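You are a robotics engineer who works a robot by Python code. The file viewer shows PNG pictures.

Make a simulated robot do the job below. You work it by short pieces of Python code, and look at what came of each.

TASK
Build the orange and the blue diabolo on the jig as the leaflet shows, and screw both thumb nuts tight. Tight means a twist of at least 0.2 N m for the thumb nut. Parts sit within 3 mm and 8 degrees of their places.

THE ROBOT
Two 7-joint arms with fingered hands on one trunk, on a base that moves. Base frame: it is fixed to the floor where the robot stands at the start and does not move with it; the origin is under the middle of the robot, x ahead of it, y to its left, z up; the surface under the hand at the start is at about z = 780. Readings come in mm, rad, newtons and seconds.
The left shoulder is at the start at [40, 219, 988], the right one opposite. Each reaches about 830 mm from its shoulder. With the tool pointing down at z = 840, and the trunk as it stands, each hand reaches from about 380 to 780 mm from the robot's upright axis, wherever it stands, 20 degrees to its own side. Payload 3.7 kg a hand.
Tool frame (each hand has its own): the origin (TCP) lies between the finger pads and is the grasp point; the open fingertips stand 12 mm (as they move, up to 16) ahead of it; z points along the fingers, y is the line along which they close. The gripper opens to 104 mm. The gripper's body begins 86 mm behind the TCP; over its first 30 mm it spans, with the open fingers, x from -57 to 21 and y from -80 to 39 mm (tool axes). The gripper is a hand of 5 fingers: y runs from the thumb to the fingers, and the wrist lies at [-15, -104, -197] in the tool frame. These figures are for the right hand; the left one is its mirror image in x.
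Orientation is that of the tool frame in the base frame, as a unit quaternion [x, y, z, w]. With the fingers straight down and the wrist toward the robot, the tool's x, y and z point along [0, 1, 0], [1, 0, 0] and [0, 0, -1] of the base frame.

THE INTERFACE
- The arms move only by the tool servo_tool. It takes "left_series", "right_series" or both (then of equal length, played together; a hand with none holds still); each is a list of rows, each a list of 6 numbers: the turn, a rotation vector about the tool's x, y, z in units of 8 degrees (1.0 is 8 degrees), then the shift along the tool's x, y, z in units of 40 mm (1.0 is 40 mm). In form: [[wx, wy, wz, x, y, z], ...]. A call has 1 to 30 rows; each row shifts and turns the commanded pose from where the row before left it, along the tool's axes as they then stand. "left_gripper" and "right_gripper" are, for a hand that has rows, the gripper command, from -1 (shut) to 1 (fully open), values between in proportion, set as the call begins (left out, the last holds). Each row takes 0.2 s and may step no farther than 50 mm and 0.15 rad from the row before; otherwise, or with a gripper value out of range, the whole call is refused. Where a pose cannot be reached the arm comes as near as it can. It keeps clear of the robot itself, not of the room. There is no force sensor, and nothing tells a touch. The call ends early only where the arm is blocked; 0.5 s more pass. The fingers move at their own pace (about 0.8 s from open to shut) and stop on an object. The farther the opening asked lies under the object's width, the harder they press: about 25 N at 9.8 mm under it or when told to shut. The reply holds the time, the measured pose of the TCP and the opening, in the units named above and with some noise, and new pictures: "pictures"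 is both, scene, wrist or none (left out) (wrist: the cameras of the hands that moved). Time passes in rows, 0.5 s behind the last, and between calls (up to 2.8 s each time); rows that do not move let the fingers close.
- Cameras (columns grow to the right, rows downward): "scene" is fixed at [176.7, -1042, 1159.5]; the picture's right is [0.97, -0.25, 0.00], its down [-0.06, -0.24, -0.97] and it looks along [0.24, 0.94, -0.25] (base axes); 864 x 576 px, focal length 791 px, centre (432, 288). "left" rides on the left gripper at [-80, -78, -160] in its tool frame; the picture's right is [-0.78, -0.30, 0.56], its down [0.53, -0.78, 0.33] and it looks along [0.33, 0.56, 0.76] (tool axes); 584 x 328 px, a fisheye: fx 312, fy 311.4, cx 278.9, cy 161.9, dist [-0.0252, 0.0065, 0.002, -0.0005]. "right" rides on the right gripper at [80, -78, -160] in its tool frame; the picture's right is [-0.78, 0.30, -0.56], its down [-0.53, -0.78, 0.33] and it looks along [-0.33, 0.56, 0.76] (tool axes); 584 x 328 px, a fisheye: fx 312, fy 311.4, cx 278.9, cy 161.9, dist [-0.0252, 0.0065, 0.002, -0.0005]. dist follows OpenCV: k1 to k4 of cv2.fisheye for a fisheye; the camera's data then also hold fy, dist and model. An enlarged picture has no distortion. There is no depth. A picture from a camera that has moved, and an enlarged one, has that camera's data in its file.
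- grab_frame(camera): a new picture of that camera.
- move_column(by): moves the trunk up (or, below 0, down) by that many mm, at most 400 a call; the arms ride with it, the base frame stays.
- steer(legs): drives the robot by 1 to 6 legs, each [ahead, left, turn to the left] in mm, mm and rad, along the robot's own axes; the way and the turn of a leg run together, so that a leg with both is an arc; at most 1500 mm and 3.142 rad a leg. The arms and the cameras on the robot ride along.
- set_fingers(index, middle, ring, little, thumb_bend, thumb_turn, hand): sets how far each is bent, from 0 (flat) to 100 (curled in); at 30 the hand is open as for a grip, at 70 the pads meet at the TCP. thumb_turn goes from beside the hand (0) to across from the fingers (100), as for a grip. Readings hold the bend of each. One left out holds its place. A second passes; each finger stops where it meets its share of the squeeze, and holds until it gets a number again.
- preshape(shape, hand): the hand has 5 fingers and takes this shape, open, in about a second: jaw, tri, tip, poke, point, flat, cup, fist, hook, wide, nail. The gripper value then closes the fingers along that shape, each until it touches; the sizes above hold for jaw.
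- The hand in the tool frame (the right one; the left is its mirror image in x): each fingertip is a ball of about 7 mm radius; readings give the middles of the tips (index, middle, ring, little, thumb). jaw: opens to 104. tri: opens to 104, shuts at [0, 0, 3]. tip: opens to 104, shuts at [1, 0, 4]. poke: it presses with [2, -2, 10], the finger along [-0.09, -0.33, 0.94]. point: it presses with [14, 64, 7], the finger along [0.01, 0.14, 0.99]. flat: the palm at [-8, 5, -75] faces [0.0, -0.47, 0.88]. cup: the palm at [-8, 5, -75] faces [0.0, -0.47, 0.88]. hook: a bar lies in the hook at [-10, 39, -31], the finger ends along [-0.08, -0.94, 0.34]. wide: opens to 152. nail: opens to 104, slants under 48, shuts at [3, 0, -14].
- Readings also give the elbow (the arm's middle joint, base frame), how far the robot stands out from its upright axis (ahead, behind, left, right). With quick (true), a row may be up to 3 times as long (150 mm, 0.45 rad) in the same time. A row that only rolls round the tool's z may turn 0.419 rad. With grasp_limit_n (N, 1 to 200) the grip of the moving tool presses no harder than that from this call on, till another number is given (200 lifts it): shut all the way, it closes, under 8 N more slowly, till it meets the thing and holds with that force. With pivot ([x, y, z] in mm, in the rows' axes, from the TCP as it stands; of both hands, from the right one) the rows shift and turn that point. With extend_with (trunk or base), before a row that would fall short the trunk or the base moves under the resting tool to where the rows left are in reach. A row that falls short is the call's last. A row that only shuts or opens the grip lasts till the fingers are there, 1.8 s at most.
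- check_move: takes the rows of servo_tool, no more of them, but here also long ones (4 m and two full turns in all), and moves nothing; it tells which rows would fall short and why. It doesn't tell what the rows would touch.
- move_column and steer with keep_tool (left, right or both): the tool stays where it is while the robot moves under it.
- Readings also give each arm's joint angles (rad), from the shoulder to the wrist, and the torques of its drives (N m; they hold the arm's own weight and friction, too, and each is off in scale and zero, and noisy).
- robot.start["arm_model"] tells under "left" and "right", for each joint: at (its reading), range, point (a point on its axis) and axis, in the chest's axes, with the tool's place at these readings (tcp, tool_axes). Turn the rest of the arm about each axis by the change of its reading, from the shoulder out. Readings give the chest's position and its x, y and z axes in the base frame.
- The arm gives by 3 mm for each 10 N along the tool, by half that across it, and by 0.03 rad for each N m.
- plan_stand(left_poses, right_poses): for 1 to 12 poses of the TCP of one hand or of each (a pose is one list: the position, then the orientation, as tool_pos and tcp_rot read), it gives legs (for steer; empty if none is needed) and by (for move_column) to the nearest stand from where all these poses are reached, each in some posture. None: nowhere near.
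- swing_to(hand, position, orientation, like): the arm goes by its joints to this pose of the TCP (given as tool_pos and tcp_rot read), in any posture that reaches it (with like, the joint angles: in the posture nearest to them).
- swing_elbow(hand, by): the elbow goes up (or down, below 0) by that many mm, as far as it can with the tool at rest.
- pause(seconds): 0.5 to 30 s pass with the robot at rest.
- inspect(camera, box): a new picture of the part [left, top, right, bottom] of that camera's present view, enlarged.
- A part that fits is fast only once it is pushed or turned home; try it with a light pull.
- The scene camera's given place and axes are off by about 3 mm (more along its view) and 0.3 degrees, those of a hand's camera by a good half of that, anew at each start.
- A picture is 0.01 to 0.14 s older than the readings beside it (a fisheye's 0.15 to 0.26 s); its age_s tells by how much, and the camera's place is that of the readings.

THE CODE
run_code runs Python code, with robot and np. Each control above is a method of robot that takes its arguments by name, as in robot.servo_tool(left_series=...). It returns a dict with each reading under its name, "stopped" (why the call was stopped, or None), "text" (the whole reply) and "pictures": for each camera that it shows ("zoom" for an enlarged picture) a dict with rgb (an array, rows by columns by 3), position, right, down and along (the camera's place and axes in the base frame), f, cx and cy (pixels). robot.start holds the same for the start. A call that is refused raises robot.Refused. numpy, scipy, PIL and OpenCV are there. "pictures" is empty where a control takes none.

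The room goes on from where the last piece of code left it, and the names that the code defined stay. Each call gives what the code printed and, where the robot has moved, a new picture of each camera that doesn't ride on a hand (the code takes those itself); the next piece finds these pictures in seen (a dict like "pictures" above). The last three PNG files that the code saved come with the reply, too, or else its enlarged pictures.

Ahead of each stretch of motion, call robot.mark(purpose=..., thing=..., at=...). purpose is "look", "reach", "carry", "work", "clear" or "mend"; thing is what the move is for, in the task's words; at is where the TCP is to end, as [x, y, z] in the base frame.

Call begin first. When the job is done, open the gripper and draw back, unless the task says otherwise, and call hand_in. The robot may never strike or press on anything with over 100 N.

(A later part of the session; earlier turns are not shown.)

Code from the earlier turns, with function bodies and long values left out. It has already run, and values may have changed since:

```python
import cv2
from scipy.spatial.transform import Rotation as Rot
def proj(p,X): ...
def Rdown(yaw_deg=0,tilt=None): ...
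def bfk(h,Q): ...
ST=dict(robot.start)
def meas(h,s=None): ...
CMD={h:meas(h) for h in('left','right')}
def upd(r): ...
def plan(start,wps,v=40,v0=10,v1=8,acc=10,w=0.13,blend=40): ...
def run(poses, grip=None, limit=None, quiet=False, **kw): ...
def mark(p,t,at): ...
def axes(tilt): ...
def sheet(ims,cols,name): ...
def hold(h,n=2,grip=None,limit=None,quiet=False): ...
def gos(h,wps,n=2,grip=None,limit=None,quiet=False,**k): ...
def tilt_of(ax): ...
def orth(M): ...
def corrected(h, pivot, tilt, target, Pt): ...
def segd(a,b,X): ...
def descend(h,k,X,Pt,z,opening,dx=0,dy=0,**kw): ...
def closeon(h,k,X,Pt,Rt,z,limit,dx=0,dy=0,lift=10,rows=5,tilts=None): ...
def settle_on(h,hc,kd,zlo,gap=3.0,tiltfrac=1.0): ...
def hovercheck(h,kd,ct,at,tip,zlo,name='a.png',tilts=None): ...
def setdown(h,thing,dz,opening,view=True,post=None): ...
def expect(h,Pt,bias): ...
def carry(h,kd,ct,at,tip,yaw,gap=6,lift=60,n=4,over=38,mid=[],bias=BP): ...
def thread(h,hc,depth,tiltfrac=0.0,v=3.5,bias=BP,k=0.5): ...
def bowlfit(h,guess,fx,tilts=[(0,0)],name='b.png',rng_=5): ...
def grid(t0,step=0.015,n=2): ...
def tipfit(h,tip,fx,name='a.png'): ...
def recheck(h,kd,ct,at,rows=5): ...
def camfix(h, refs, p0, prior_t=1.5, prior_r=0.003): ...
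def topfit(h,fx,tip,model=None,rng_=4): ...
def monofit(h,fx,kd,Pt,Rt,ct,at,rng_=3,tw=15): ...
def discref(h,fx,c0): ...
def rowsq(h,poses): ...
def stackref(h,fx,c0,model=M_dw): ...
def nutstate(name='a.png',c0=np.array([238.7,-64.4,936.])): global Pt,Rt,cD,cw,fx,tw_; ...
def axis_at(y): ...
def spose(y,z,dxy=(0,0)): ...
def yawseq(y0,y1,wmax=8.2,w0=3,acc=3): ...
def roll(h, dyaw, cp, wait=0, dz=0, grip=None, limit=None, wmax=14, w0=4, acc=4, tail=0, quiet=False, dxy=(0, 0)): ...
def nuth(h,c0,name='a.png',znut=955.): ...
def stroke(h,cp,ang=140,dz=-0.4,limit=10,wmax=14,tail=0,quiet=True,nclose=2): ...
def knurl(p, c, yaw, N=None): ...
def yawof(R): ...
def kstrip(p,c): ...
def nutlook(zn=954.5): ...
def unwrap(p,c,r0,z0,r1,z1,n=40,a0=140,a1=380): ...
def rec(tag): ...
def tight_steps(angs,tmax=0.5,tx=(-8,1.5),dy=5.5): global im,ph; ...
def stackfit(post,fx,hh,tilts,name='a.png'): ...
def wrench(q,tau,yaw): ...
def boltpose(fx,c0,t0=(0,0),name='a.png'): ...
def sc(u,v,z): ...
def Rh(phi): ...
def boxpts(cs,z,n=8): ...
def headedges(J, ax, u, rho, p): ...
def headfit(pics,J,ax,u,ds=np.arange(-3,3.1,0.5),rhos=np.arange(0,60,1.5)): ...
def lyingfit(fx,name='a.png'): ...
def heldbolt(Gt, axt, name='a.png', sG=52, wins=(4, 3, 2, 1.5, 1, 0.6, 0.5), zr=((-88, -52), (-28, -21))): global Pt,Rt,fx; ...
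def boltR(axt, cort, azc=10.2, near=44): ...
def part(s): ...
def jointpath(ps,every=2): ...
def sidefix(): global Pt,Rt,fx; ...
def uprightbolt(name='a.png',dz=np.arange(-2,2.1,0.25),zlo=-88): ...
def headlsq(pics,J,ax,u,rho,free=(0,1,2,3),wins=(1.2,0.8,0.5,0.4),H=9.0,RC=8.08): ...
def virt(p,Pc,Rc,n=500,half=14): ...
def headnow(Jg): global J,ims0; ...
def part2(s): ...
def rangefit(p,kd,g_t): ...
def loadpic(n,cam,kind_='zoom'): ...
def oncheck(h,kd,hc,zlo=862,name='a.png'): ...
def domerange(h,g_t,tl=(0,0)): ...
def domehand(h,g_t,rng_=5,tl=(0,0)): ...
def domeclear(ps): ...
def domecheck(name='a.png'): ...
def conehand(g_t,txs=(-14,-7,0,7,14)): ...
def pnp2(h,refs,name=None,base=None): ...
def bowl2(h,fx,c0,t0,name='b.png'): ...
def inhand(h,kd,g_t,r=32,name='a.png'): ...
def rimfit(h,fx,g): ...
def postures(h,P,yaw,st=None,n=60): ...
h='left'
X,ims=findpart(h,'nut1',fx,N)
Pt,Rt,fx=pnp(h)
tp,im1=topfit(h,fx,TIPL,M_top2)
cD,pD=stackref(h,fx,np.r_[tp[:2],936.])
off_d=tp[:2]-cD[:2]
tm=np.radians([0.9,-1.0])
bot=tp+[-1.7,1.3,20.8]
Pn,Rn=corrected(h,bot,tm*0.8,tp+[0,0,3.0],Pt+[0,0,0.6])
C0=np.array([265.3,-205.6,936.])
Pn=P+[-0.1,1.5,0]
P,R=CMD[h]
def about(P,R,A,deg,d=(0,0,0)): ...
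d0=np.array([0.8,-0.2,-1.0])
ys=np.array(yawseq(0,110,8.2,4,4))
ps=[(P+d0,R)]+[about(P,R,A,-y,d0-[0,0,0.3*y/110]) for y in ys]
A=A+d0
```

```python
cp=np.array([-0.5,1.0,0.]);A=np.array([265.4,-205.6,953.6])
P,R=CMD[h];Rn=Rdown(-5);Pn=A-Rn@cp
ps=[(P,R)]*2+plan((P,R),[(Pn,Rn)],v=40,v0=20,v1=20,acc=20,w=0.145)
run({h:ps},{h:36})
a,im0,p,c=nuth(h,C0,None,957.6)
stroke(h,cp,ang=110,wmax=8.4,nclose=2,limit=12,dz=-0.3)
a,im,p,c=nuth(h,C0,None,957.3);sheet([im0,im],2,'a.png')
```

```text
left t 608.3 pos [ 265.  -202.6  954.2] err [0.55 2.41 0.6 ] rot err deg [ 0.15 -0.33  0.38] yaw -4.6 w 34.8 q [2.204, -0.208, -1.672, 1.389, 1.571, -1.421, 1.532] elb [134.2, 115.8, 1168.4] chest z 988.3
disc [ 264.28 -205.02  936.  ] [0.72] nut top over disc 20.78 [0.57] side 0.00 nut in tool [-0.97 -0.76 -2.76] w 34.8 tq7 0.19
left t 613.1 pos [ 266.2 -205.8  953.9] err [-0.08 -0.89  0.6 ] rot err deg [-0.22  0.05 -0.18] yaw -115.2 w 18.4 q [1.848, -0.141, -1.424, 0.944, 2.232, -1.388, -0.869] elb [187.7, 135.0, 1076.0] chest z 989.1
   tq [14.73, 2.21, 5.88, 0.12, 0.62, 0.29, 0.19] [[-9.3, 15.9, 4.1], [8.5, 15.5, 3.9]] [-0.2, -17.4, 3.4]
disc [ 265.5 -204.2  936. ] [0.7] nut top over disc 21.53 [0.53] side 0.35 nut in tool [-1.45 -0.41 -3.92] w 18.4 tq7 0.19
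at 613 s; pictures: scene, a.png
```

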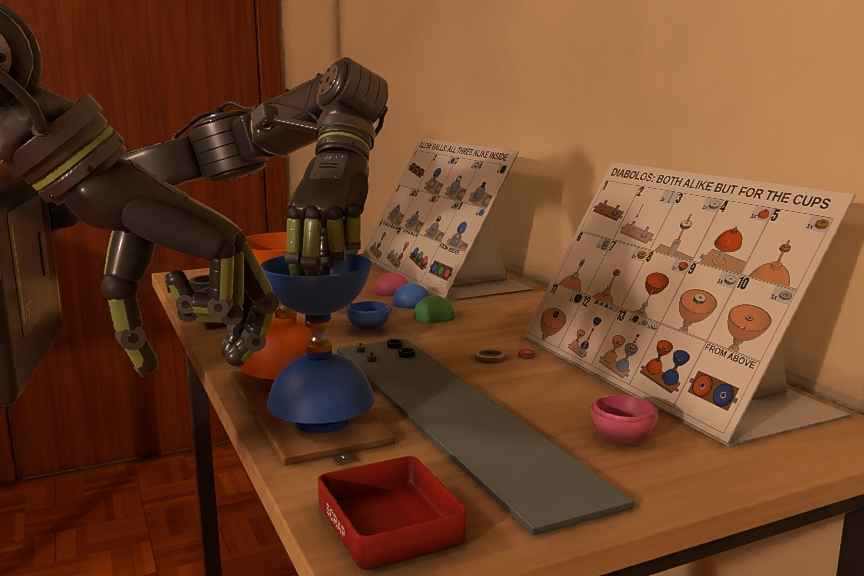

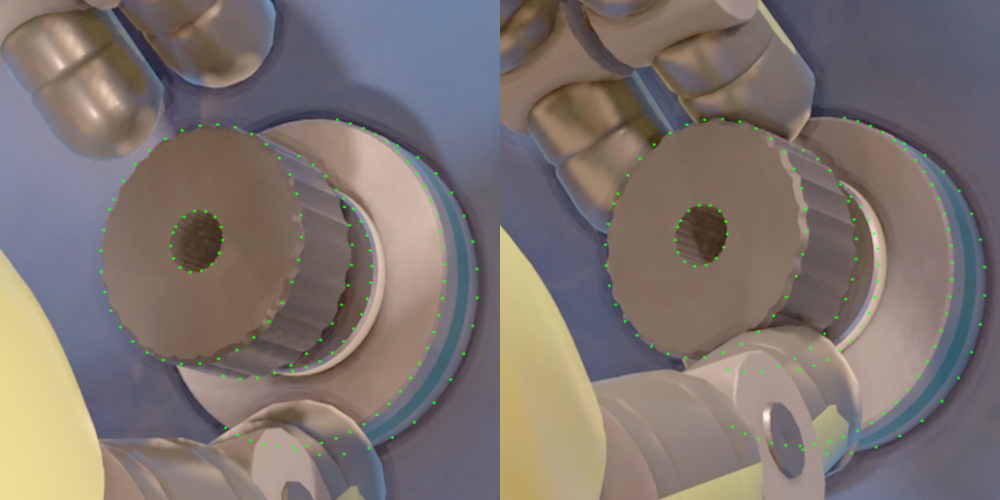

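```python
cp=np.array([-0.6,0.3,0.]);LOG=[]
def cyc(n,A0=np.array([265.2,-205.7]),dz=-0.3,limit=12):
    global ims
    ims=[]
    for i in range(n):
        P,R=CMD[h];dxy=A0-(P+R@cp)[:2]
        r=roll(h,110,cp,wait=2,grip=36,wmax=13,dxy=dxy,quiet=True)
        if r.get('stopped'): print(r['text']);break
        a0,im0,p,c=nuth(h,C0,None,CMD[h][0][2]+3.6)
        r=stroke(h,cp,ang=110,wmax=8.4,nclose=2,limit=limit,dz=dz)
        a,im,p,c=nuth(h,C0,None,CMD[h][0][2]+3.6);ims+=[im0,im];LOG.append((round(a0,2),round(a,2),ST[h+'_joint torques'][6]))
        if r.get('stopped') or abs(ST[h+'_joint torques'][6]-0.19)>0.1 or ST[h+'_width']<15.5: print('STOP');break
    print(LOG);sheet([cv2.resize(x,(380,380)) for x in ims],4,'a.png')
cyc(3)
```

```text
disc [ 263.11 -205.97  936.  ] [0.67] nut top over disc 20.61 [0.56] side 0.05 nut in tool [-0.62 -2.18 -3.12] w 36.1 tq7 0.17
left t 621.8 pos [ 266.8 -205.6  952.9] err [ 0.93  0.08 -0.1 ] rot err deg [-0.2   0.16 -0.18] yaw -115.2 w 16.9 q [1.85, -0.147, -1.426, 0.937, 2.238, -1.389, -0.871] elb [183.9, 132.7, 1079.0] chest z 988.8
   tq [14.02, 3.19, 6.18, 0.42, 0.52, 0.47, 0.24] [[-8.2, 14.8, 4.6], [9.5, 15.6, 3.3]] [0.4, -18.8, 2.3]
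disc [ 266.72 -204.41  936.  ] [0.63] nut top over disc 21.38 [0.6] side 0.19 nut in tool [-0.61 -1.43 -4.47] w 16.9 tq7 0.24
disc [ 263.6 -205.7  936. ] [0.7] nut top over disc 20.16 [0.59] side 0.01 nut in tool [-0.74 -1.53 -2.9 ] w 35.0 tq7 0.19
left t 630.5 pos [ 266.7 -205.7  953. ] err [ 0.83 -0.02  0.3 ] rot err deg [ 0.02  0.11 -0.29] yaw -115.3 w 15.5 q [1.859, -0.15, -1.438, 0.929, 2.25, -1.389, -0.878] elb [180.6, 132.1, 1080.1] chest z 988.2
   tq [13.4, 2.58, 5.7, 0.26, 0.37, 0.53, 0.21] [[-9.2, 14.6, 3.9], [9.2, 15.2, 4.2]] [0.3, -17.8, 2.9]
disc [ 266.55 -204.86  936.  ] [0.63] nut top over disc 21.13 [0.63] side 0.26 nut in tool [-0.65 -1.01 -4.02] w 15.5 tq7 0.21
disc [ 264.1  -206.42  936.  ] [0.66] nut top over disc 19.91 [0.56] side 0.10 nut in tool [-0.82 -0.89 -2.79] w 36.3 tq7 0.19
left t 638.8 pos [ 265.4 -206.   953.3] err [-0.47 -0.32  0.9 ] rot err deg [-0.2   0.16 -0.18] yaw -115.2 w 17.3 q [1.847, -0.141, -1.421, 0.948, 2.229, -1.389, -0.862] elb [186.4, 135.4, 1075.9] chest z 988.6
   tq [14.33, 2.88, 6.03, 0.45, 0.57, 0.53, 0.24] [[-8.2, 15.5, 4.4], [9.3, 15.4, 4.3]] [-0.2, -17.3, 2.7]
disc [ 265.84 -203.8   936.  ] [0.63] nut top over disc 20.32 [0.56] side 0.17 nut in tool [-0.59 -1.49 -3.92] w 17.3 tq7 0.24
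[(np.float64(20.61), np.float64(21.38), 0.24), (np.float64(20.16), np.float64(21.13), 0.21), (np.float64(19.91), np.float64(20.32), 0.24)]
at 639 s; pictures: scene, a.png
```

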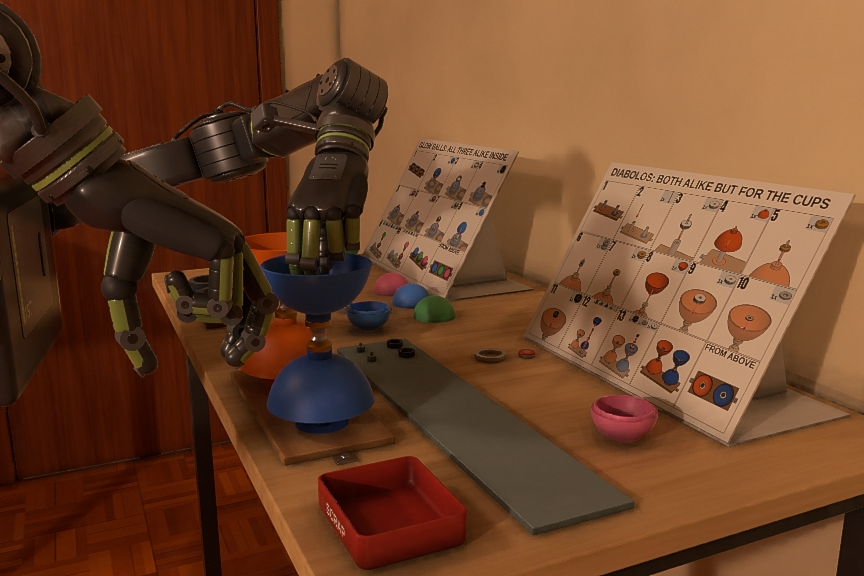

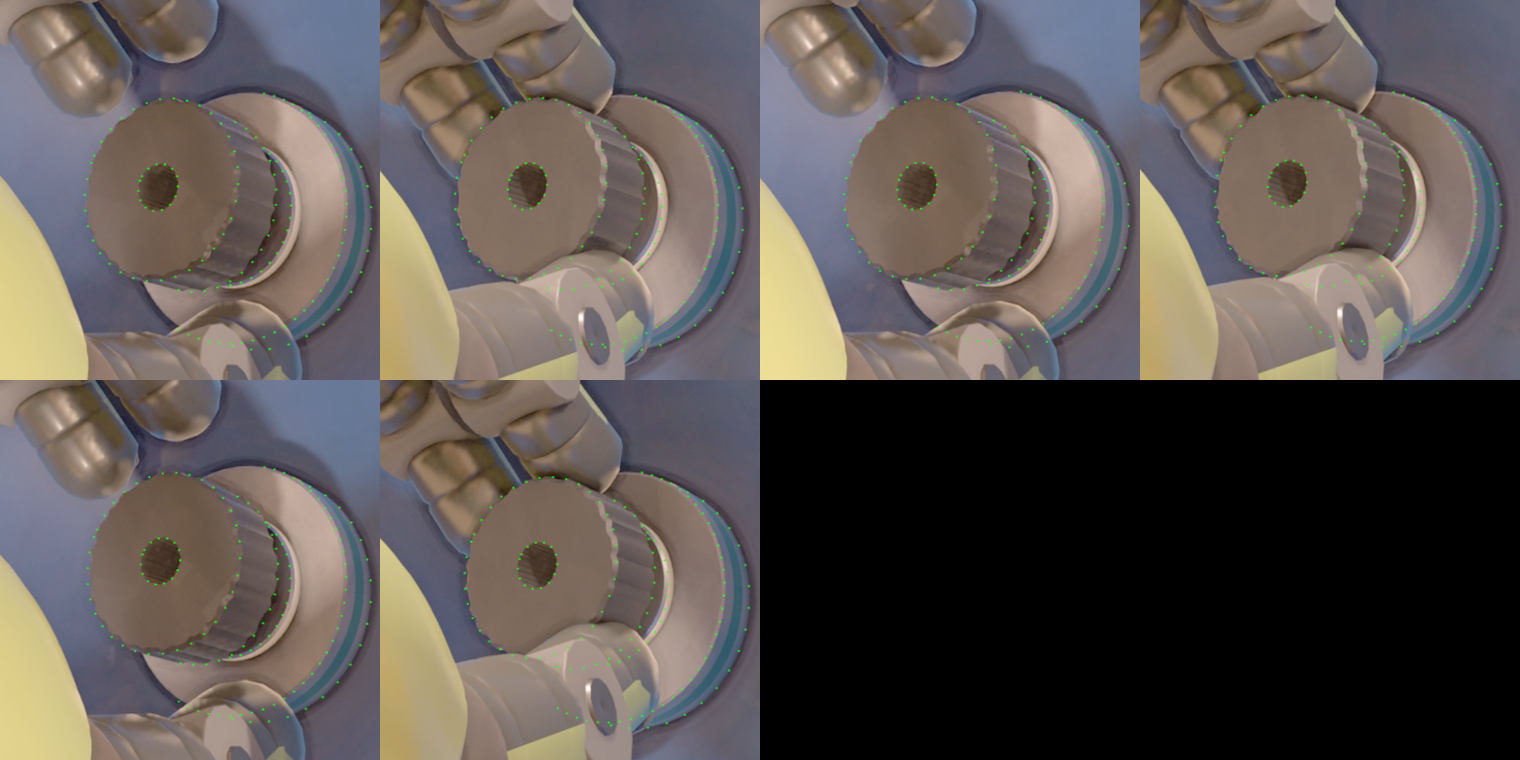

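```python
cp=np.array([-0.5,0.1,0.]);cyc(5)
```

```text
disc [ 265.19 -205.6   936.  ] [0.69] nut top over disc 19.87 [0.55] side 0.04 nut in tool [ 0.27  0.3  -3.28] w 35.3 tq7 0.18
left t 647.5 pos [ 264.9 -207.1  951.9] err [-0.8  -1.28 -0.2 ] rot err deg [-0.11  0.02 -0.07] yaw -115.1 w 18.6 q [1.847, -0.147, -1.419, 0.944, 2.224, -1.388, -0.864] elb [184.6, 130.7, 1078.1] chest z 988.8
   tq [14.73, 2.46, 5.9, 0.04, 0.68, 0.49, 0.14] [[-8.2, 14.7, 4.8], [8.0, 15.7, 3.3]] [-1.3, -17.9, 3.8]
disc [ 265.98 -205.45  936.  ] [0.61] nut top over disc 20.56 [0.56] side 0.30 nut in tool [-0.39 -1.16 -4.43] w 18.6 tq7 0.14
disc [ 264.92 -205.3   936.  ] [0.72] nut top over disc 19.60 [0.59] side 0.16 nut in tool [-0.14 -0.68 -2.72] w 36.4 tq7 0.18
left t 656.0 pos [ 265.4 -206.8  951.7] err [-0.3  -0.98 -0.1 ] rot err deg [-0.09  0.14 -0.07] yaw -115.1 w 18.3 q [1.848, -0.145, -1.431, 0.944, 2.238, -1.382, -0.866] elb [186.3, 134.4, 1078.4] chest z 988.5
   tq [14.3, 3.16, 6.06, 0.5, 0.53, 0.44, 0.26] [[-9.1, 14.6, 4.2], [8.8, 15.7, 3.5]] [-1.9, -18.2, 3.3]
disc [ 265.81 -205.7   936.  ] [0.54] nut top over disc 20.40 [0.59] side 0.15 nut in tool [ 0.03 -0.78 -4.44] w 18.3 tq7 0.26
disc [ 264.52 -205.75  936.  ] [0.64] nut top over disc 19.08 [0.58] side 0.08 nut in tool [-0.78 -0.92 -3.08] w 35.1 tq7 0.25
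left t 664.6 pos [ 266.1 -205.5  953.1] err [0.4  0.32 1.6 ] rot err deg [-0.11  0.02 -0.41] yaw -115.4 w 17.0 q [1.848, -0.147, -1.429, 0.941, 2.236, -1.388, -0.874] elb [182.7, 134.5, 1079.4] chest z 989.1
   tq [14.06, 3.34, 6.01, 0.52, 0.48, 0.5, 0.22] [[-9.1, 15.0, 4.0], [9.7, 15.0, 3.0]] [0.1, -17.6, 3.2]
disc [ 266.32 -204.3   936.  ] [0.62] nut top over disc 19.91 [0.57] side 0.17 nut in tool [-0.52 -1.11 -3.6 ] w 17.0 tq7 0.22
disc [ 264.38 -206.33  936.  ] [0.68] nut top over disc 18.87 [0.52] side 0.14 nut in tool [-1.17 -0.81 -3.18] w 35.9 tq7 0.18
left t 673.2 pos [ 266.1 -205.   952.6] err [0.4  0.82 1.4 ] rot err deg [ 0.02  0.11 -0.54] yaw -115.5 w 18.3 q [1.852, -0.143, -1.443, 0.942, 2.25, -1.381, -0.88] elb [184.8, 134.6, 1080.6] chest z 990.2
   tq [13.35, 3.14, 5.6, 0.27, 0.33, 0.33, 0.21] [[-9.3, 13.5, 4.2], [9.1, 13.7, 3.6]] [0.7, -18.7, 2.8]
disc [ 266.99 -203.95  936.  ] [0.54] nut top over disc 19.38 [0.59] side 0.10 nut in tool [ 0.4  -1.78 -3.52] w 18.3 tq7 0.21
disc [ 263.77 -206.38  936.  ] [0.7] nut top over disc 18.47 [0.6] side 0.02 nut in tool [-1.37 -0.92 -2.62] w 36.5 tq7 0.2
left t 681.5 pos [ 264.3 -205.   951.9] err [-1.4   0.82  1.  ] rot err deg [-0.   -0.   -0.65] yaw -115.7 w 19.1 q [1.847, -0.143, -1.433, 0.949, 2.236, -1.382, -0.874] elb [183.7, 135.7, 1077.4] chest z 990.4
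   tq [12.84, 2.64, 5.06, 0.76, 0.41, 0.41, 0.23] [[-9.0, 17.5, 2.8], [9.6, 15.6, 4.3]] [-0.4, -15.7, 2.8]
disc [ 263.71 -205.76  936.  ] [0.61] nut top over disc 19.25 [0.6] side 0.52 nut in tool [-1.28  0.75 -3.82] w 19.1 tq7 0.23
[(np.float64(20.61), np.float64(21.38), 0.24), (np.float64(20.16), np.float64(21.13), 0.21), (np.float64(19.91), np.float64(20.32), 0.24), (np.float64(19.87), np.float64(20.56), 0.14), (np.float64(19.6), np.float64(20.4), 0.26), (np.float64(19.08), np.float64(19.91), 0.22), (np.float64(18.87), np.float64(19.38), 0.21), (np.float64(18.47), np.float64(19.25), 0.23)]
at 682 s; pictures: scene, a.png
```

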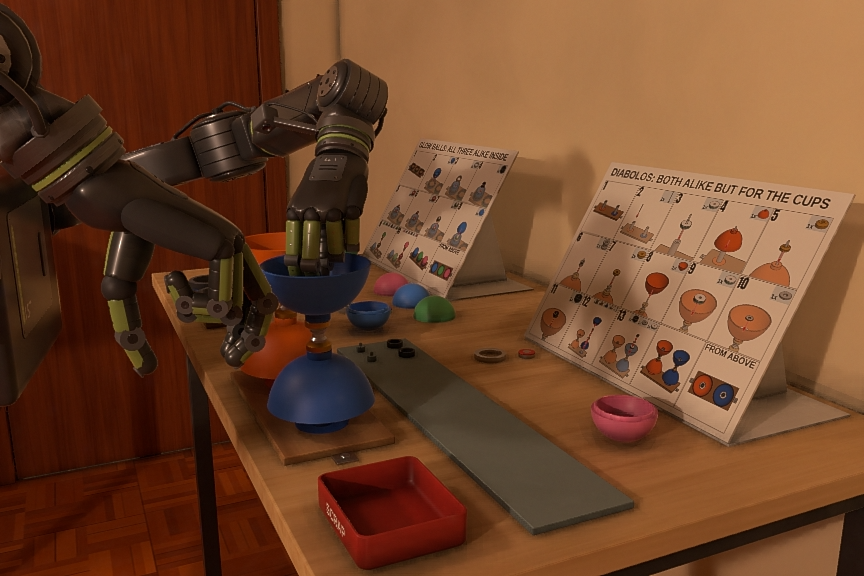

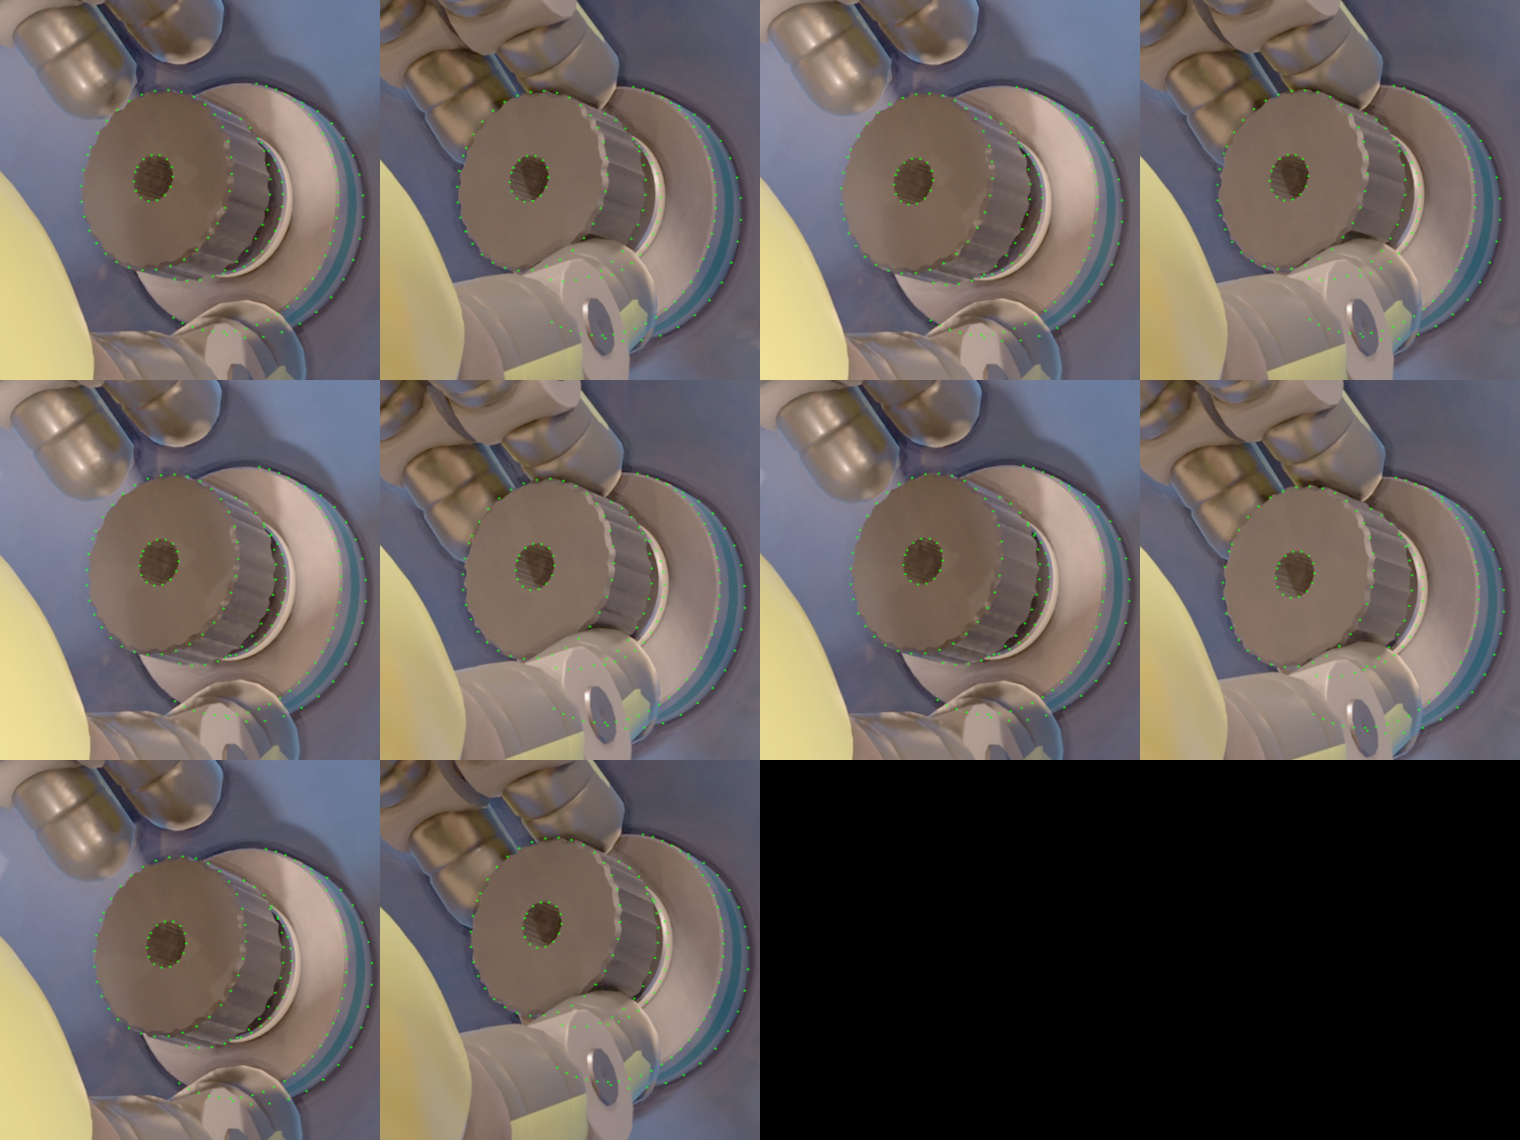

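```python
r=robot.grab_frame(camera='left');print([k for k in r.keys()]);print(r['text'][:600])
```

```text
['stopped', 'text', 'taken', 'pictures']
taken
at 682 s; pictures: none, as the robot has not moved
```

```python
r=robot.check_move(left_series=[[0]*6]);print(list(r.keys()))
def tq(n=4):
    T=[ST[h+'_joint torques']]
    for i in range(n): upd(robot.pause(seconds=0.5));T.append(ST[h+'_joint torques'])
    T=np.array(T);print('tq7',T[:,6],'mean %.3f'%T[:,6].mean(),'all',T.mean(0).round(2));return T.mean(0)
T0=tq(4)
q=np.array(ST[h+'_joint angles'])[None];p_,r_,pts_,axs_=bfk(h,q);print('j7 axis in tool',r_[0].T@axs_[0,6],'point',r_[0].T@(pts_[0,6]-p_[0]))
q=np.array(ST['right_joint angles'])[None];p_,r_,pts_,axs_=bfk('right',q);print('R j7 axis in tool',r_[0].T@axs_[0,6],'point',r_[0].T@(pts_[0,6]-p_[0]),ST['right_joint torques'])
```

```text
['stopped', 'text', 'every row is in reach', 'left fingertips at the last pose, as now bent (base frame)', 'pictures']
tq7 [0.23 0.18 0.18 0.17 0.17] mean 0.186 all [13.07  2.25  5.1   0.61  0.4   0.33  0.19]
j7 axis in tool [ 0.  -0.6 -0.8] point [  15.05  -71.36 -153.28]
R j7 axis in tool [-0.   0.6  0.8] point [ -15.02  -71.33 -153.37] [0.97, 2.13, 5.9, -1.45, -0.12, 0.67, 0.1]
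at 684 s; pictures: scene
```

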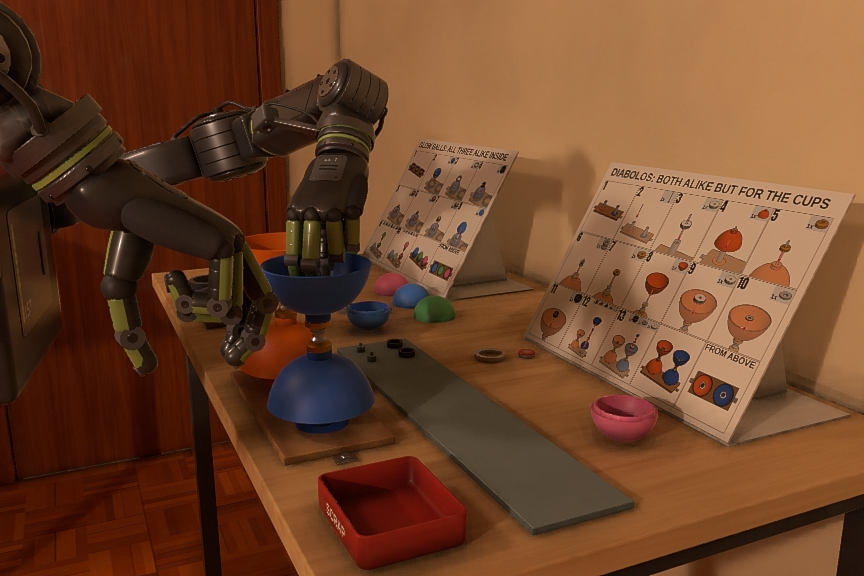

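```python
cyc(1)
def segs(angs,limit=12,A0=np.array([265.2,-205.7]),dz=-0.3,thr=0.11):
    global ims
    P,R=CMD[h];dxy=A0-(P+R@cp)[:2];back=-5-yawof(R)
    roll(h,back,cp,wait=2,grip=36,wmax=13,dxy=dxy,quiet=True)
    a0,im0,p,c=nuth(h,C0,None,CMD[h][0][2]+3.6);ims=[im0]
    for i,ang in enumerate(angs):
        if i==0: r=stroke(h,cp,ang=ang,wmax=8.4,nclose=2,limit=limit,dz=dz)
        else: r=roll(h,-ang,cp,wmax=8.4,w0=5,acc=4,quiet=True)
        ft=ST[h+'_fingertips'];print('yaw %.0f'%yawof(CMD[h][1]),'tq',ST[h+'_joint torques'],ft[0],ft[1],ft[4])
        a,ph,im=nutlook(CMD[h][0][2]+3.6);ims.append(im)
        if r.get('stopped') or ST[h+'_joint torques'][6]<thr or ST[h+'_width']<14.5: print('STOP');break
    sheet(ims,5,'a.png')
segs([45,35,30])
```

```text
disc [ 265.29 -205.52  936.  ] [0.62] nut top over disc 18.26 [0.58] side 0.08 nut in tool [-0.17 -0.04 -2.5 ] w 37.0 tq7 0.2
left t 691.9 pos [ 266.4 -206.2  951.8] err [ 0.7  -0.38  1.2 ] rot err deg [-0.14 -0.09 -0.43] yaw -115.4 w 16.9 q [1.855, -0.148, -1.438, 0.937, 2.246, -1.386, -0.88] elb [181.1, 132.8, 1078.1] chest z 988.8
   tq [14.33, 3.37, 6.07, 0.35, 0.41, 0.5, 0.22] [[-8.2, 13.1, 3.7], [9.2, 15.9, 3.5]] [0.3, -17.8, 2.7]
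disc [ 268.08 -205.97  936.  ] [0.56] nut top over disc 18.97 [0.56] side 0.01 nut in tool [ 1.43 -1.41 -3.48] w 16.9 tq7 0.22
[(np.float64(20.61), np.float64(21.38), 0.24), (np.float64(20.16), np.float64(21.13), 0.21), (np.float64(19.91), np.float64(20.32), 0.24), (np.float64(19.87), np.float64(20.56), 0.14), (np.float64(19.6), np.float64(20.4), 0.26), (np.float64(19.08), np.float64(19.91), 0.22), (np.float64(18.87), np.float64(19.38), 0.21), (np.float64(18.47), np.float64(19.25), 0.23), (np.float64(18.26), np.float64(18.97), 0.22)]
disc [ 264.35 -205.55  936.  ] [0.61] nut top over disc 17.95 [0.58] side 0.14 nut in tool [ 0.3  -1.56 -3.04] w 34.8 tq7 0.24
left t 698.6 pos [ 266.9 -205.5  949.8] err [ 1.38 -0.2  -0.5 ] rot err deg [-0.24 -0.33 -0.38] yaw -50.4 w 17.6 q [1.967, -0.003, -1.496, 1.485, 1.55, -1.154, 0.712] elb [178.2, 177.8, 1111.4] chest z 987.6
   tq [13.42, 3.8, 7.78, -1.18, -0.69, 0.8, 0.28] [[-8.9, 15.4, 4.7], [9.1, 16.0, 4.0]] [-0.4, -17.1, 2.7]
yaw -50 tq [13.42, 3.8, 7.78, -1.18, -0.69, 0.8, 0.28] [-8.9, 15.4, 4.7] [9.1, 16.0, 4.0] [-0.4, -17.1, 2.7]
disc [ 267.49 -205.62  936.  ] [0.61] nut top over disc 18.61 [0.59] side 0.02 nut in tool [ 0.35  0.18 -4.02] w 17.6 tq7 0.28
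   phase 4.2
yaw -85 tq [13.97, 1.67, 7.05, 0.67, 0.09, 0.97, 0.26] [-8.9, 15.4, 4.7] [8.8, 17.5, 3.9] [0.8, -16.6, 3.0]
disc [ 267.23 -205.72  936.  ] [0.57] nut top over disc 18.56 [0.59] side 0.15 nut in tool [ 0.66 -0.05 -4.3 ] w 17.1 tq7 0.26
   phase 3.2
yaw -115 tq [13.97, 2.08, 6.11, 0.15, 0.52, 0.48, 0.15] [-8.9, 15.4, 4.7] [8.8, 17.5, 3.9] [0.2, -17.3, 3.7]
disc [ 267.32 -206.32  936.  ] [0.55] nut top over disc 18.77 [0.59] side 0.25 nut in tool [ 0.54  0.29 -4.4 ] w 17.1 tq7 0.15
   phase 5.2
at 702 s; pictures: scene
```

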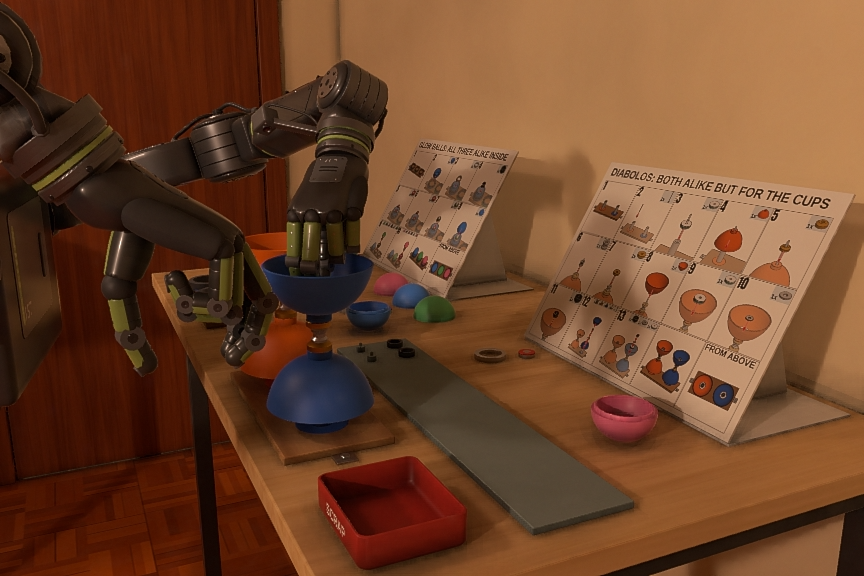

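```python
segs([35,25,25,25],A0=np.array([264.4,-205.7]),dz=-0.2);print(CMD[h][0])
sheet([cv2.resize(x,(380,int(380*x.shape[0]/x.shape[1]))) for x in ims],3,'a.png')
```

```text
disc [ 265.03 -206.48  936.  ] [0.67] nut top over disc 17.64 [0.61] side 0.27 nut in tool [-1.35  0.06 -3.11] w 36.5 tq7 0.16
left t 708.2 pos [ 264.5 -205.9  951.1] err [-0.14 -0.65  1.  ] rot err deg [ 0.25 -0.26 -0.61] yaw -40.6 w 19.3 q [2.014, -0.033, -1.534, 1.501, 1.504, -1.204, 0.929] elb [171.3, 165.4, 1126.0] chest z 988.3
   tq [12.23, 3.55, 6.86, -1.8, -0.7, 0.63, 0.25] [[-8.8, 15.5, 3.9], [8.1, 16.5, 2.6]] [-0.5, -17.2, 3.5]
yaw -40 tq [12.23, 3.55, 6.86, -1.8, -0.7, 0.63, 0.25] [-8.8, 15.5, 3.9] [8.1, 16.5, 2.6] [-0.5, -17.2, 3.5]
disc [ 265.19 -206.56  936.  ] [0.57] nut top over disc 17.64 [0.61] side 0.17 nut in tool [-0.52  1.05 -3.36] w 19.3 tq7 0.25
   phase -3.9
yaw -65 tq [13.47, 2.18, 7.48, -0.49, -0.2, 0.77, 0.18] [-8.8, 15.5, 3.9] [8.1, 16.5, 2.6] [-0.5, -17.2, 3.5]
disc [ 265.14 -206.54  936.  ] [0.62] nut top over disc 17.75 [0.56] side 0.26 nut in tool [-0.85  0.64 -3.89] w 19.8 tq7 0.18
   phase -3.9
yaw -90 tq [15.54, 1.96, 8.53, 0.0, 0.41, 1.17, 0.28] [-8.8, 15.5, 3.9] [8.1, 16.5, 2.6] [-0.5, -17.2, 3.5]
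disc [ 265.24 -206.35  936.  ] [0.56] nut top over disc 17.77 [0.61] side 0.33 nut in tool [-0.68  0.84 -3.22] w 19.8 tq7 0.28
   phase 1.3
yaw -115 tq [15.39, 3.45, 7.3, -0.1, 0.99, 0.51, 0.23] [-9.2, 17.1, 4.1] [8.1, 16.5, 2.6] [-0.5, -17.2, 3.5]
disc [ 264.38 -205.98  936.  ] [0.61] nut top over disc 17.98 [0.59] side 0.72 nut in tool [-0.97  0.72 -3.26] w 19.8 tq7 0.23
   phase -2.2
[ 264.9  -205.82  950.1 ]
at 713 s; pictures: scene, a.png
```

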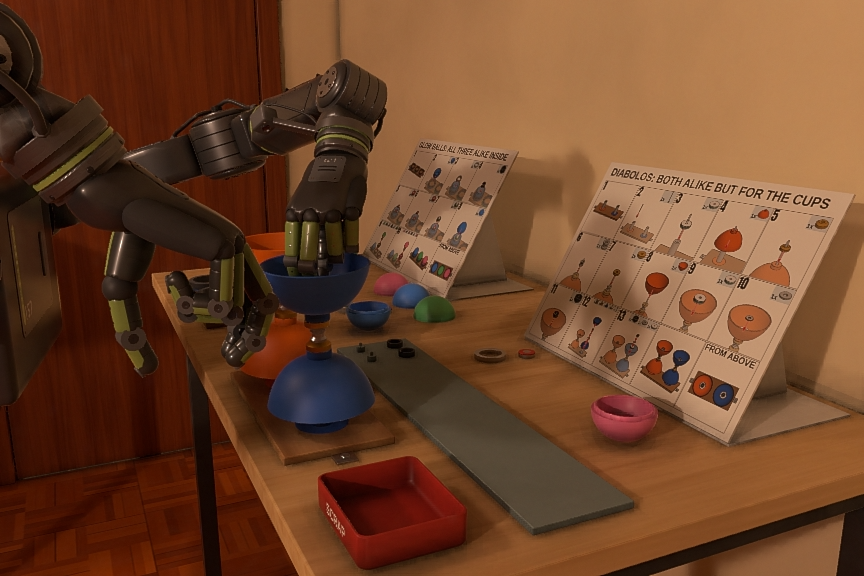

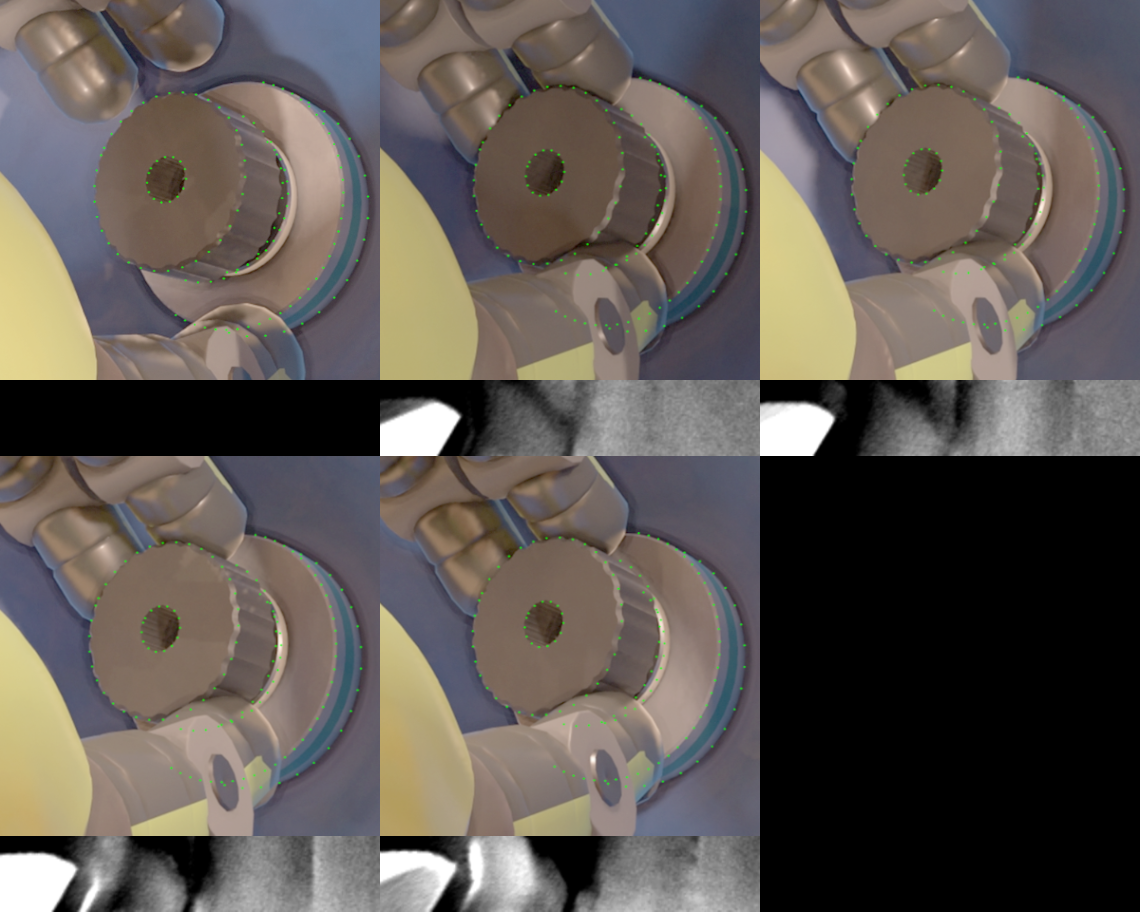

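```python
def kstrip(p,c):
    d=p['position']-c;a0=np.arctan2(d[1],d[0]);a=a0+np.radians(np.arange(-12,60,0.25) if h=='left' else np.arange(-60,12,0.25))
    Z=np.linspace(-1.5,-9.5,40);X=c+np.stack([12.7*np.cos(a)[None]+0*Z[:,None],12.7*np.sin(a)[None]+0*Z[:,None],Z[:,None]+0*a[None]],-1)
    uv=proj(p,X).astype(np.float32);im=cv2.remap(p['rgb'],uv[...,0]-.5,uv[...,1]-.5,cv2.INTER_CUBIC).astype(float).mean(2)
    from scipy.ndimage import gaussian_filter1d as gf
    g=im.mean(0);g=g-gf(g,24);F=(g*np.hanning(len(g))*np.exp(-24j*(a-a0))).sum()
    im=im-gf(im.mean(0),40)[None]
    return round(float(np.degrees(-np.angle(F))/24),1),cv2.resize(np.repeat(np.clip(im*12+128,0,255).astype(np.uint8)[...,None],3,2),(400,80))
A0=np.array([264.5,-205.6]);cp=np.array([-0.2,0.2,0.])
P,R=CMD[h];dxy=A0-(P+R@cp)[:2]
roll(h,110,cp,wait=2,grip=36,wmax=13,dxy=dxy,dz=-0.2,quiet=True)
hold(h,2,grip=0,limit=12,quiet=True)
hold(h,2,grip=3,limit=200);print(ST[h+'_fingertips'],ST[h+'_joint torques'])
LOG=[];rec('grip');a,ph,im=nutlook(953.7);ims=[im]
def tsteps(angs,tmin=0.11,wmax=7):
    global ph
    for ang in angs:
        ph0=ph
        r=roll(h,-ang,cp,wmax=wmax,w0=4,acc=3,quiet=True);rec('turn');ft=ST[h+'_fingertips']
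        print('yaw %.0f'%yawof(CMD[h][1]),'err',meas(h)[0]-CMD[h][0],'tq',ST[h+'_joint torques'],ft[0],ft[1],ft[4])
        a,ph,im=nutlook(953.7);ims.append(im);lag=(ph-ph0+4)%15-4;print('   LAG',round(lag,1),'of',ang)
        if ST[h+'_joint torques'][6]<tmin or r.get('stopped') or abs(ft[0][1]-ft[1][1])>5 or abs(ft[4][0])>3.5 or ST[h+'_width']<12.5: print('stop');break
    sheet([cv2.resize(x,(330,396)) for x in ims[-8:]],4,'a.png')
tsteps([18,18,18])
```

```text
left t 719.4 pos [ 264.  -204.5  949.2] err [-0.32  0.88 -0.7 ] rot err deg [-0.01 -0.32 -0.51] yaw -5.5 w 15.6 q [2.162, -0.202, -1.644, 1.401, 1.525, -1.44, 1.534] elb [140.1, 116.9, 1161.8] chest z 988.0
[[-9.2, 15.2, 3.9], [7.9, 16.5, 4.7], [24.6, -6.4, -63.8], [35.4, -7.1, -68.8], [0.2, -18.8, 2.8]] [11.37, 6.06, 5.45, -1.98, -0.73, 0.04, 0.24]
disc [ 264.1  -204.95  936.  ] [0.56] nut top over disc 17.66 [0.57] side 0.35 nut in tool [ 0.23 -0.28 -3.86] w 15.6 tq7 0.24
   phase 2.3
yaw -23 err [-0.59  0.84 -0.7 ] tq [11.49, 4.67, 6.54, -1.3, -0.67, 0.32, 0.18] [-10.8, 13.8, 3.9] [9.8, 14.2, 4.3] [-2.6, -17.7, 3.0]
disc [ 263.57 -205.79  936.  ] [0.5] nut top over disc 17.22 [0.49] side 0.07 nut in tool [-0.87 -0.69 -3.36] w 15.5 tq7 0.18
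   phase -4.2
   LAG 8.5 of 18
yaw -41 err [-0.58  0.92 -0.8 ] tq [12.09, 4.42, 7.13, -1.1, -0.47, 0.52, 0.14] [-9.1, 14.5, 3.7] [9.0, 15.1, 3.9] [-1.1, -17.8, 2.6]
disc [ 263.85 -205.21  936.  ] [0.58] nut top over disc 17.20 [0.59] side 0.02 nut in tool [-0.32 -0.6  -3.29] w 15.0 tq7 0.14
   phase 7.1
   LAG -3.7 of 18
yaw -59 err [-0.37  0.83 -0.9 ] tq [12.88, 2.91, 7.3, -0.83, -0.44, 0.79, 0.24] [-9.1, 14.5, 3.7] [9.3, 15.4, 2.6] [-0.4, -16.7, 2.5]
disc [ 264.77 -204.59  936.  ] [0.54] nut top over disc 16.95 [0.55] side 0.02 nut in tool [ 0.32 -0.53 -3.57] w 15.5 tq7 0.24
   phase -5.4
   LAG 2.5 of 18
at 723 s; pictures: scene, a.png
```

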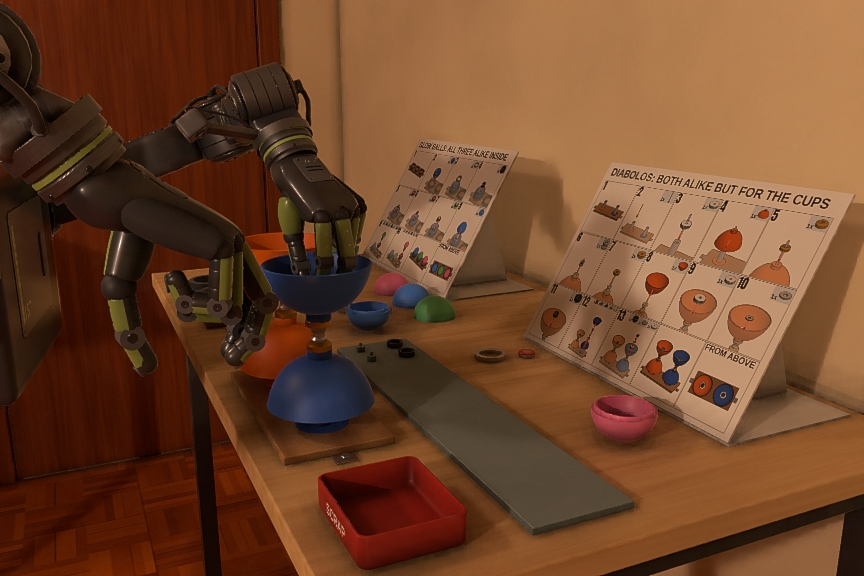

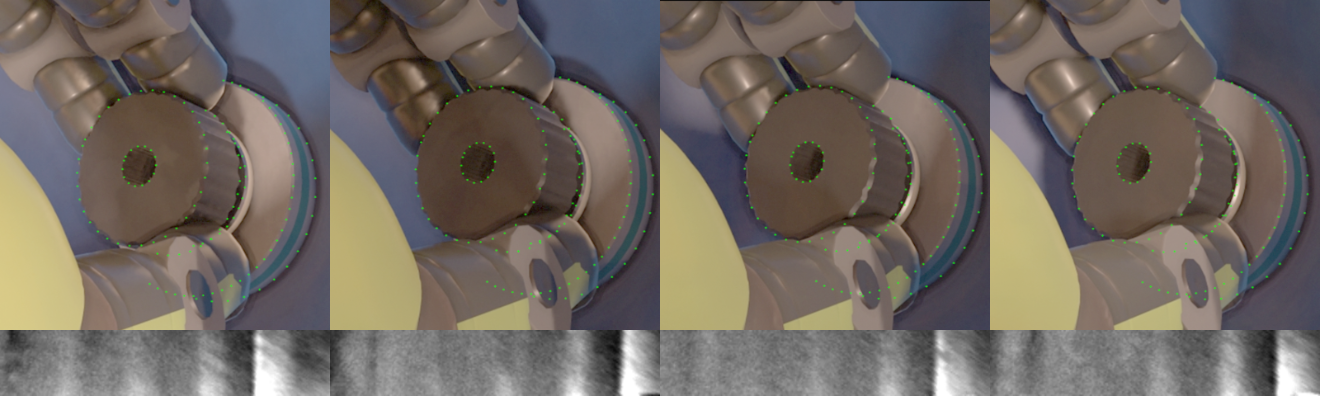

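```python
tsteps([18,18,18])
```

```text
yaw -77 err [-0.25  0.96 -1.  ] tq [13.46, 2.64, 7.2, 0.35, -0.03, 0.82, 0.21] [-9.4, 14.2, 3.8] [9.3, 15.4, 2.6] [-0.1, -17.3, 3.3]
disc [ 264.85 -203.9   936.  ] [0.56] nut top over disc 17.26 [0.55] side 0.14 nut in tool [-0.13 -0.98 -4.19] w 15.6 tq7 0.21
   phase -7.3
   LAG -1.9 of 18
yaw -95 err [-0.62  0.52 -1.  ] tq [13.76, 2.39, 7.21, 0.54, 0.24, 0.75, 0.2] [-7.9, 14.5, 4.9] [9.3, 15.4, 2.6] [-0.1, -17.3, 3.3]
disc [ 265.61 -204.26  936.  ] [0.53] nut top over disc 17.55 [0.57] side 0.22 nut in tool [ 0.45 -0.96 -4.14] w 15.1 tq7 0.2
   phase -4.9
   LAG 2.4 of 18
yaw -113 err [ 0.14 -0.41 -0.4 ] tq [14.64, 2.37, 6.22, -0.19, 0.68, 0.42, 0.07] [-6.9, 14.4, 3.8] [9.3, 15.4, 2.6] [-0.1, -17.3, 3.3]
disc [ 266.18 -204.83  936.  ] [0.48] nut top over disc 17.87 [0.58] side 0.33 nut in tool [ 0.45 -0.97 -4.2 ] w 15.1 tq7 0.07
   phase -3.4
   LAG 1.5 of 18
stop
at 727 s; pictures: scene, a.png
```

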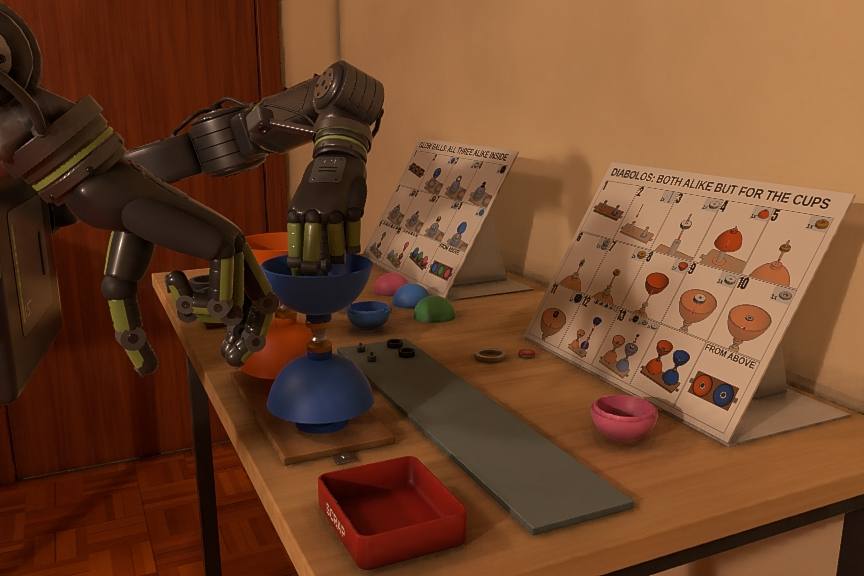

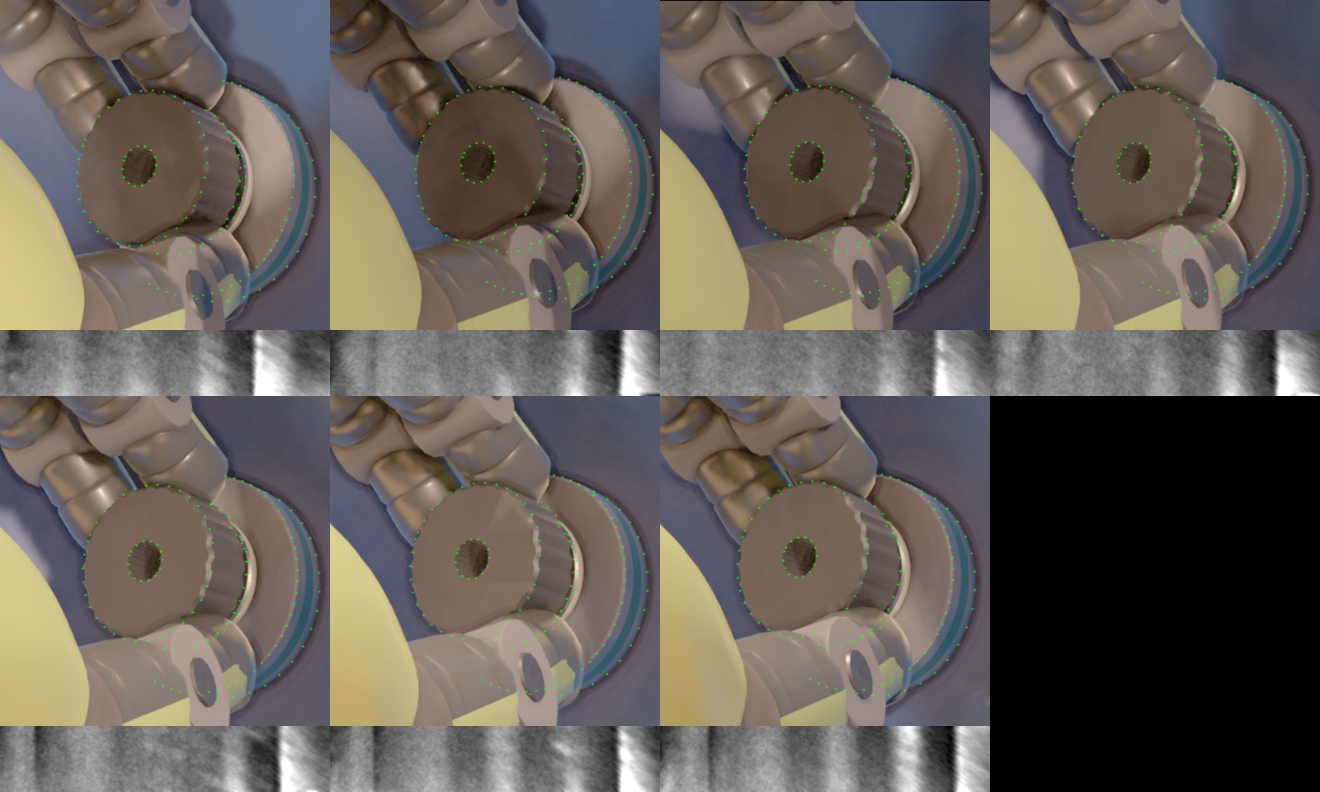

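```python
T1=tq(3);print(ST[h+'_fingertips'],ST[h+'_joint angles'])
for l in LOG: print(l[0],round(l[3]),l[2])
```

```text
tq7 [0.07 0.18 0.14 0.13] mean 0.130 all [14.3   2.66  6.26 -0.07  0.64  0.5   0.13]
[[-6.9, 14.4, 3.8], [9.3, 15.4, 2.6], [25.7, -3.6, -66.6], [37.2, -4.7, -70.9], [-0.1, -17.3, 3.3]] [1.869, -0.127, -1.475, 0.979, 2.265, -1.339, -0.838]
grip -5 [11.37  6.06  5.45 -1.98 -0.73  0.04  0.24]
turn -23 [11.49  4.67  6.54 -1.3  -0.67  0.32  0.18]
turn -41 [12.09  4.42  7.13 -1.1  -0.47  0.52  0.14]
turn -59 [12.88  2.91  7.3  -0.83 -0.44  0.79  0.24]
turn -77 [13.46  2.64  7.2   0.35 -0.03  0.82  0.21]
turn -95 [13.76  2.39  7.21  0.54  0.24  0.75  0.2 ]
turn -113 [14.64  2.37  6.22 -0.19  0.68  0.42  0.07]
at 728 s; pictures: scene
```

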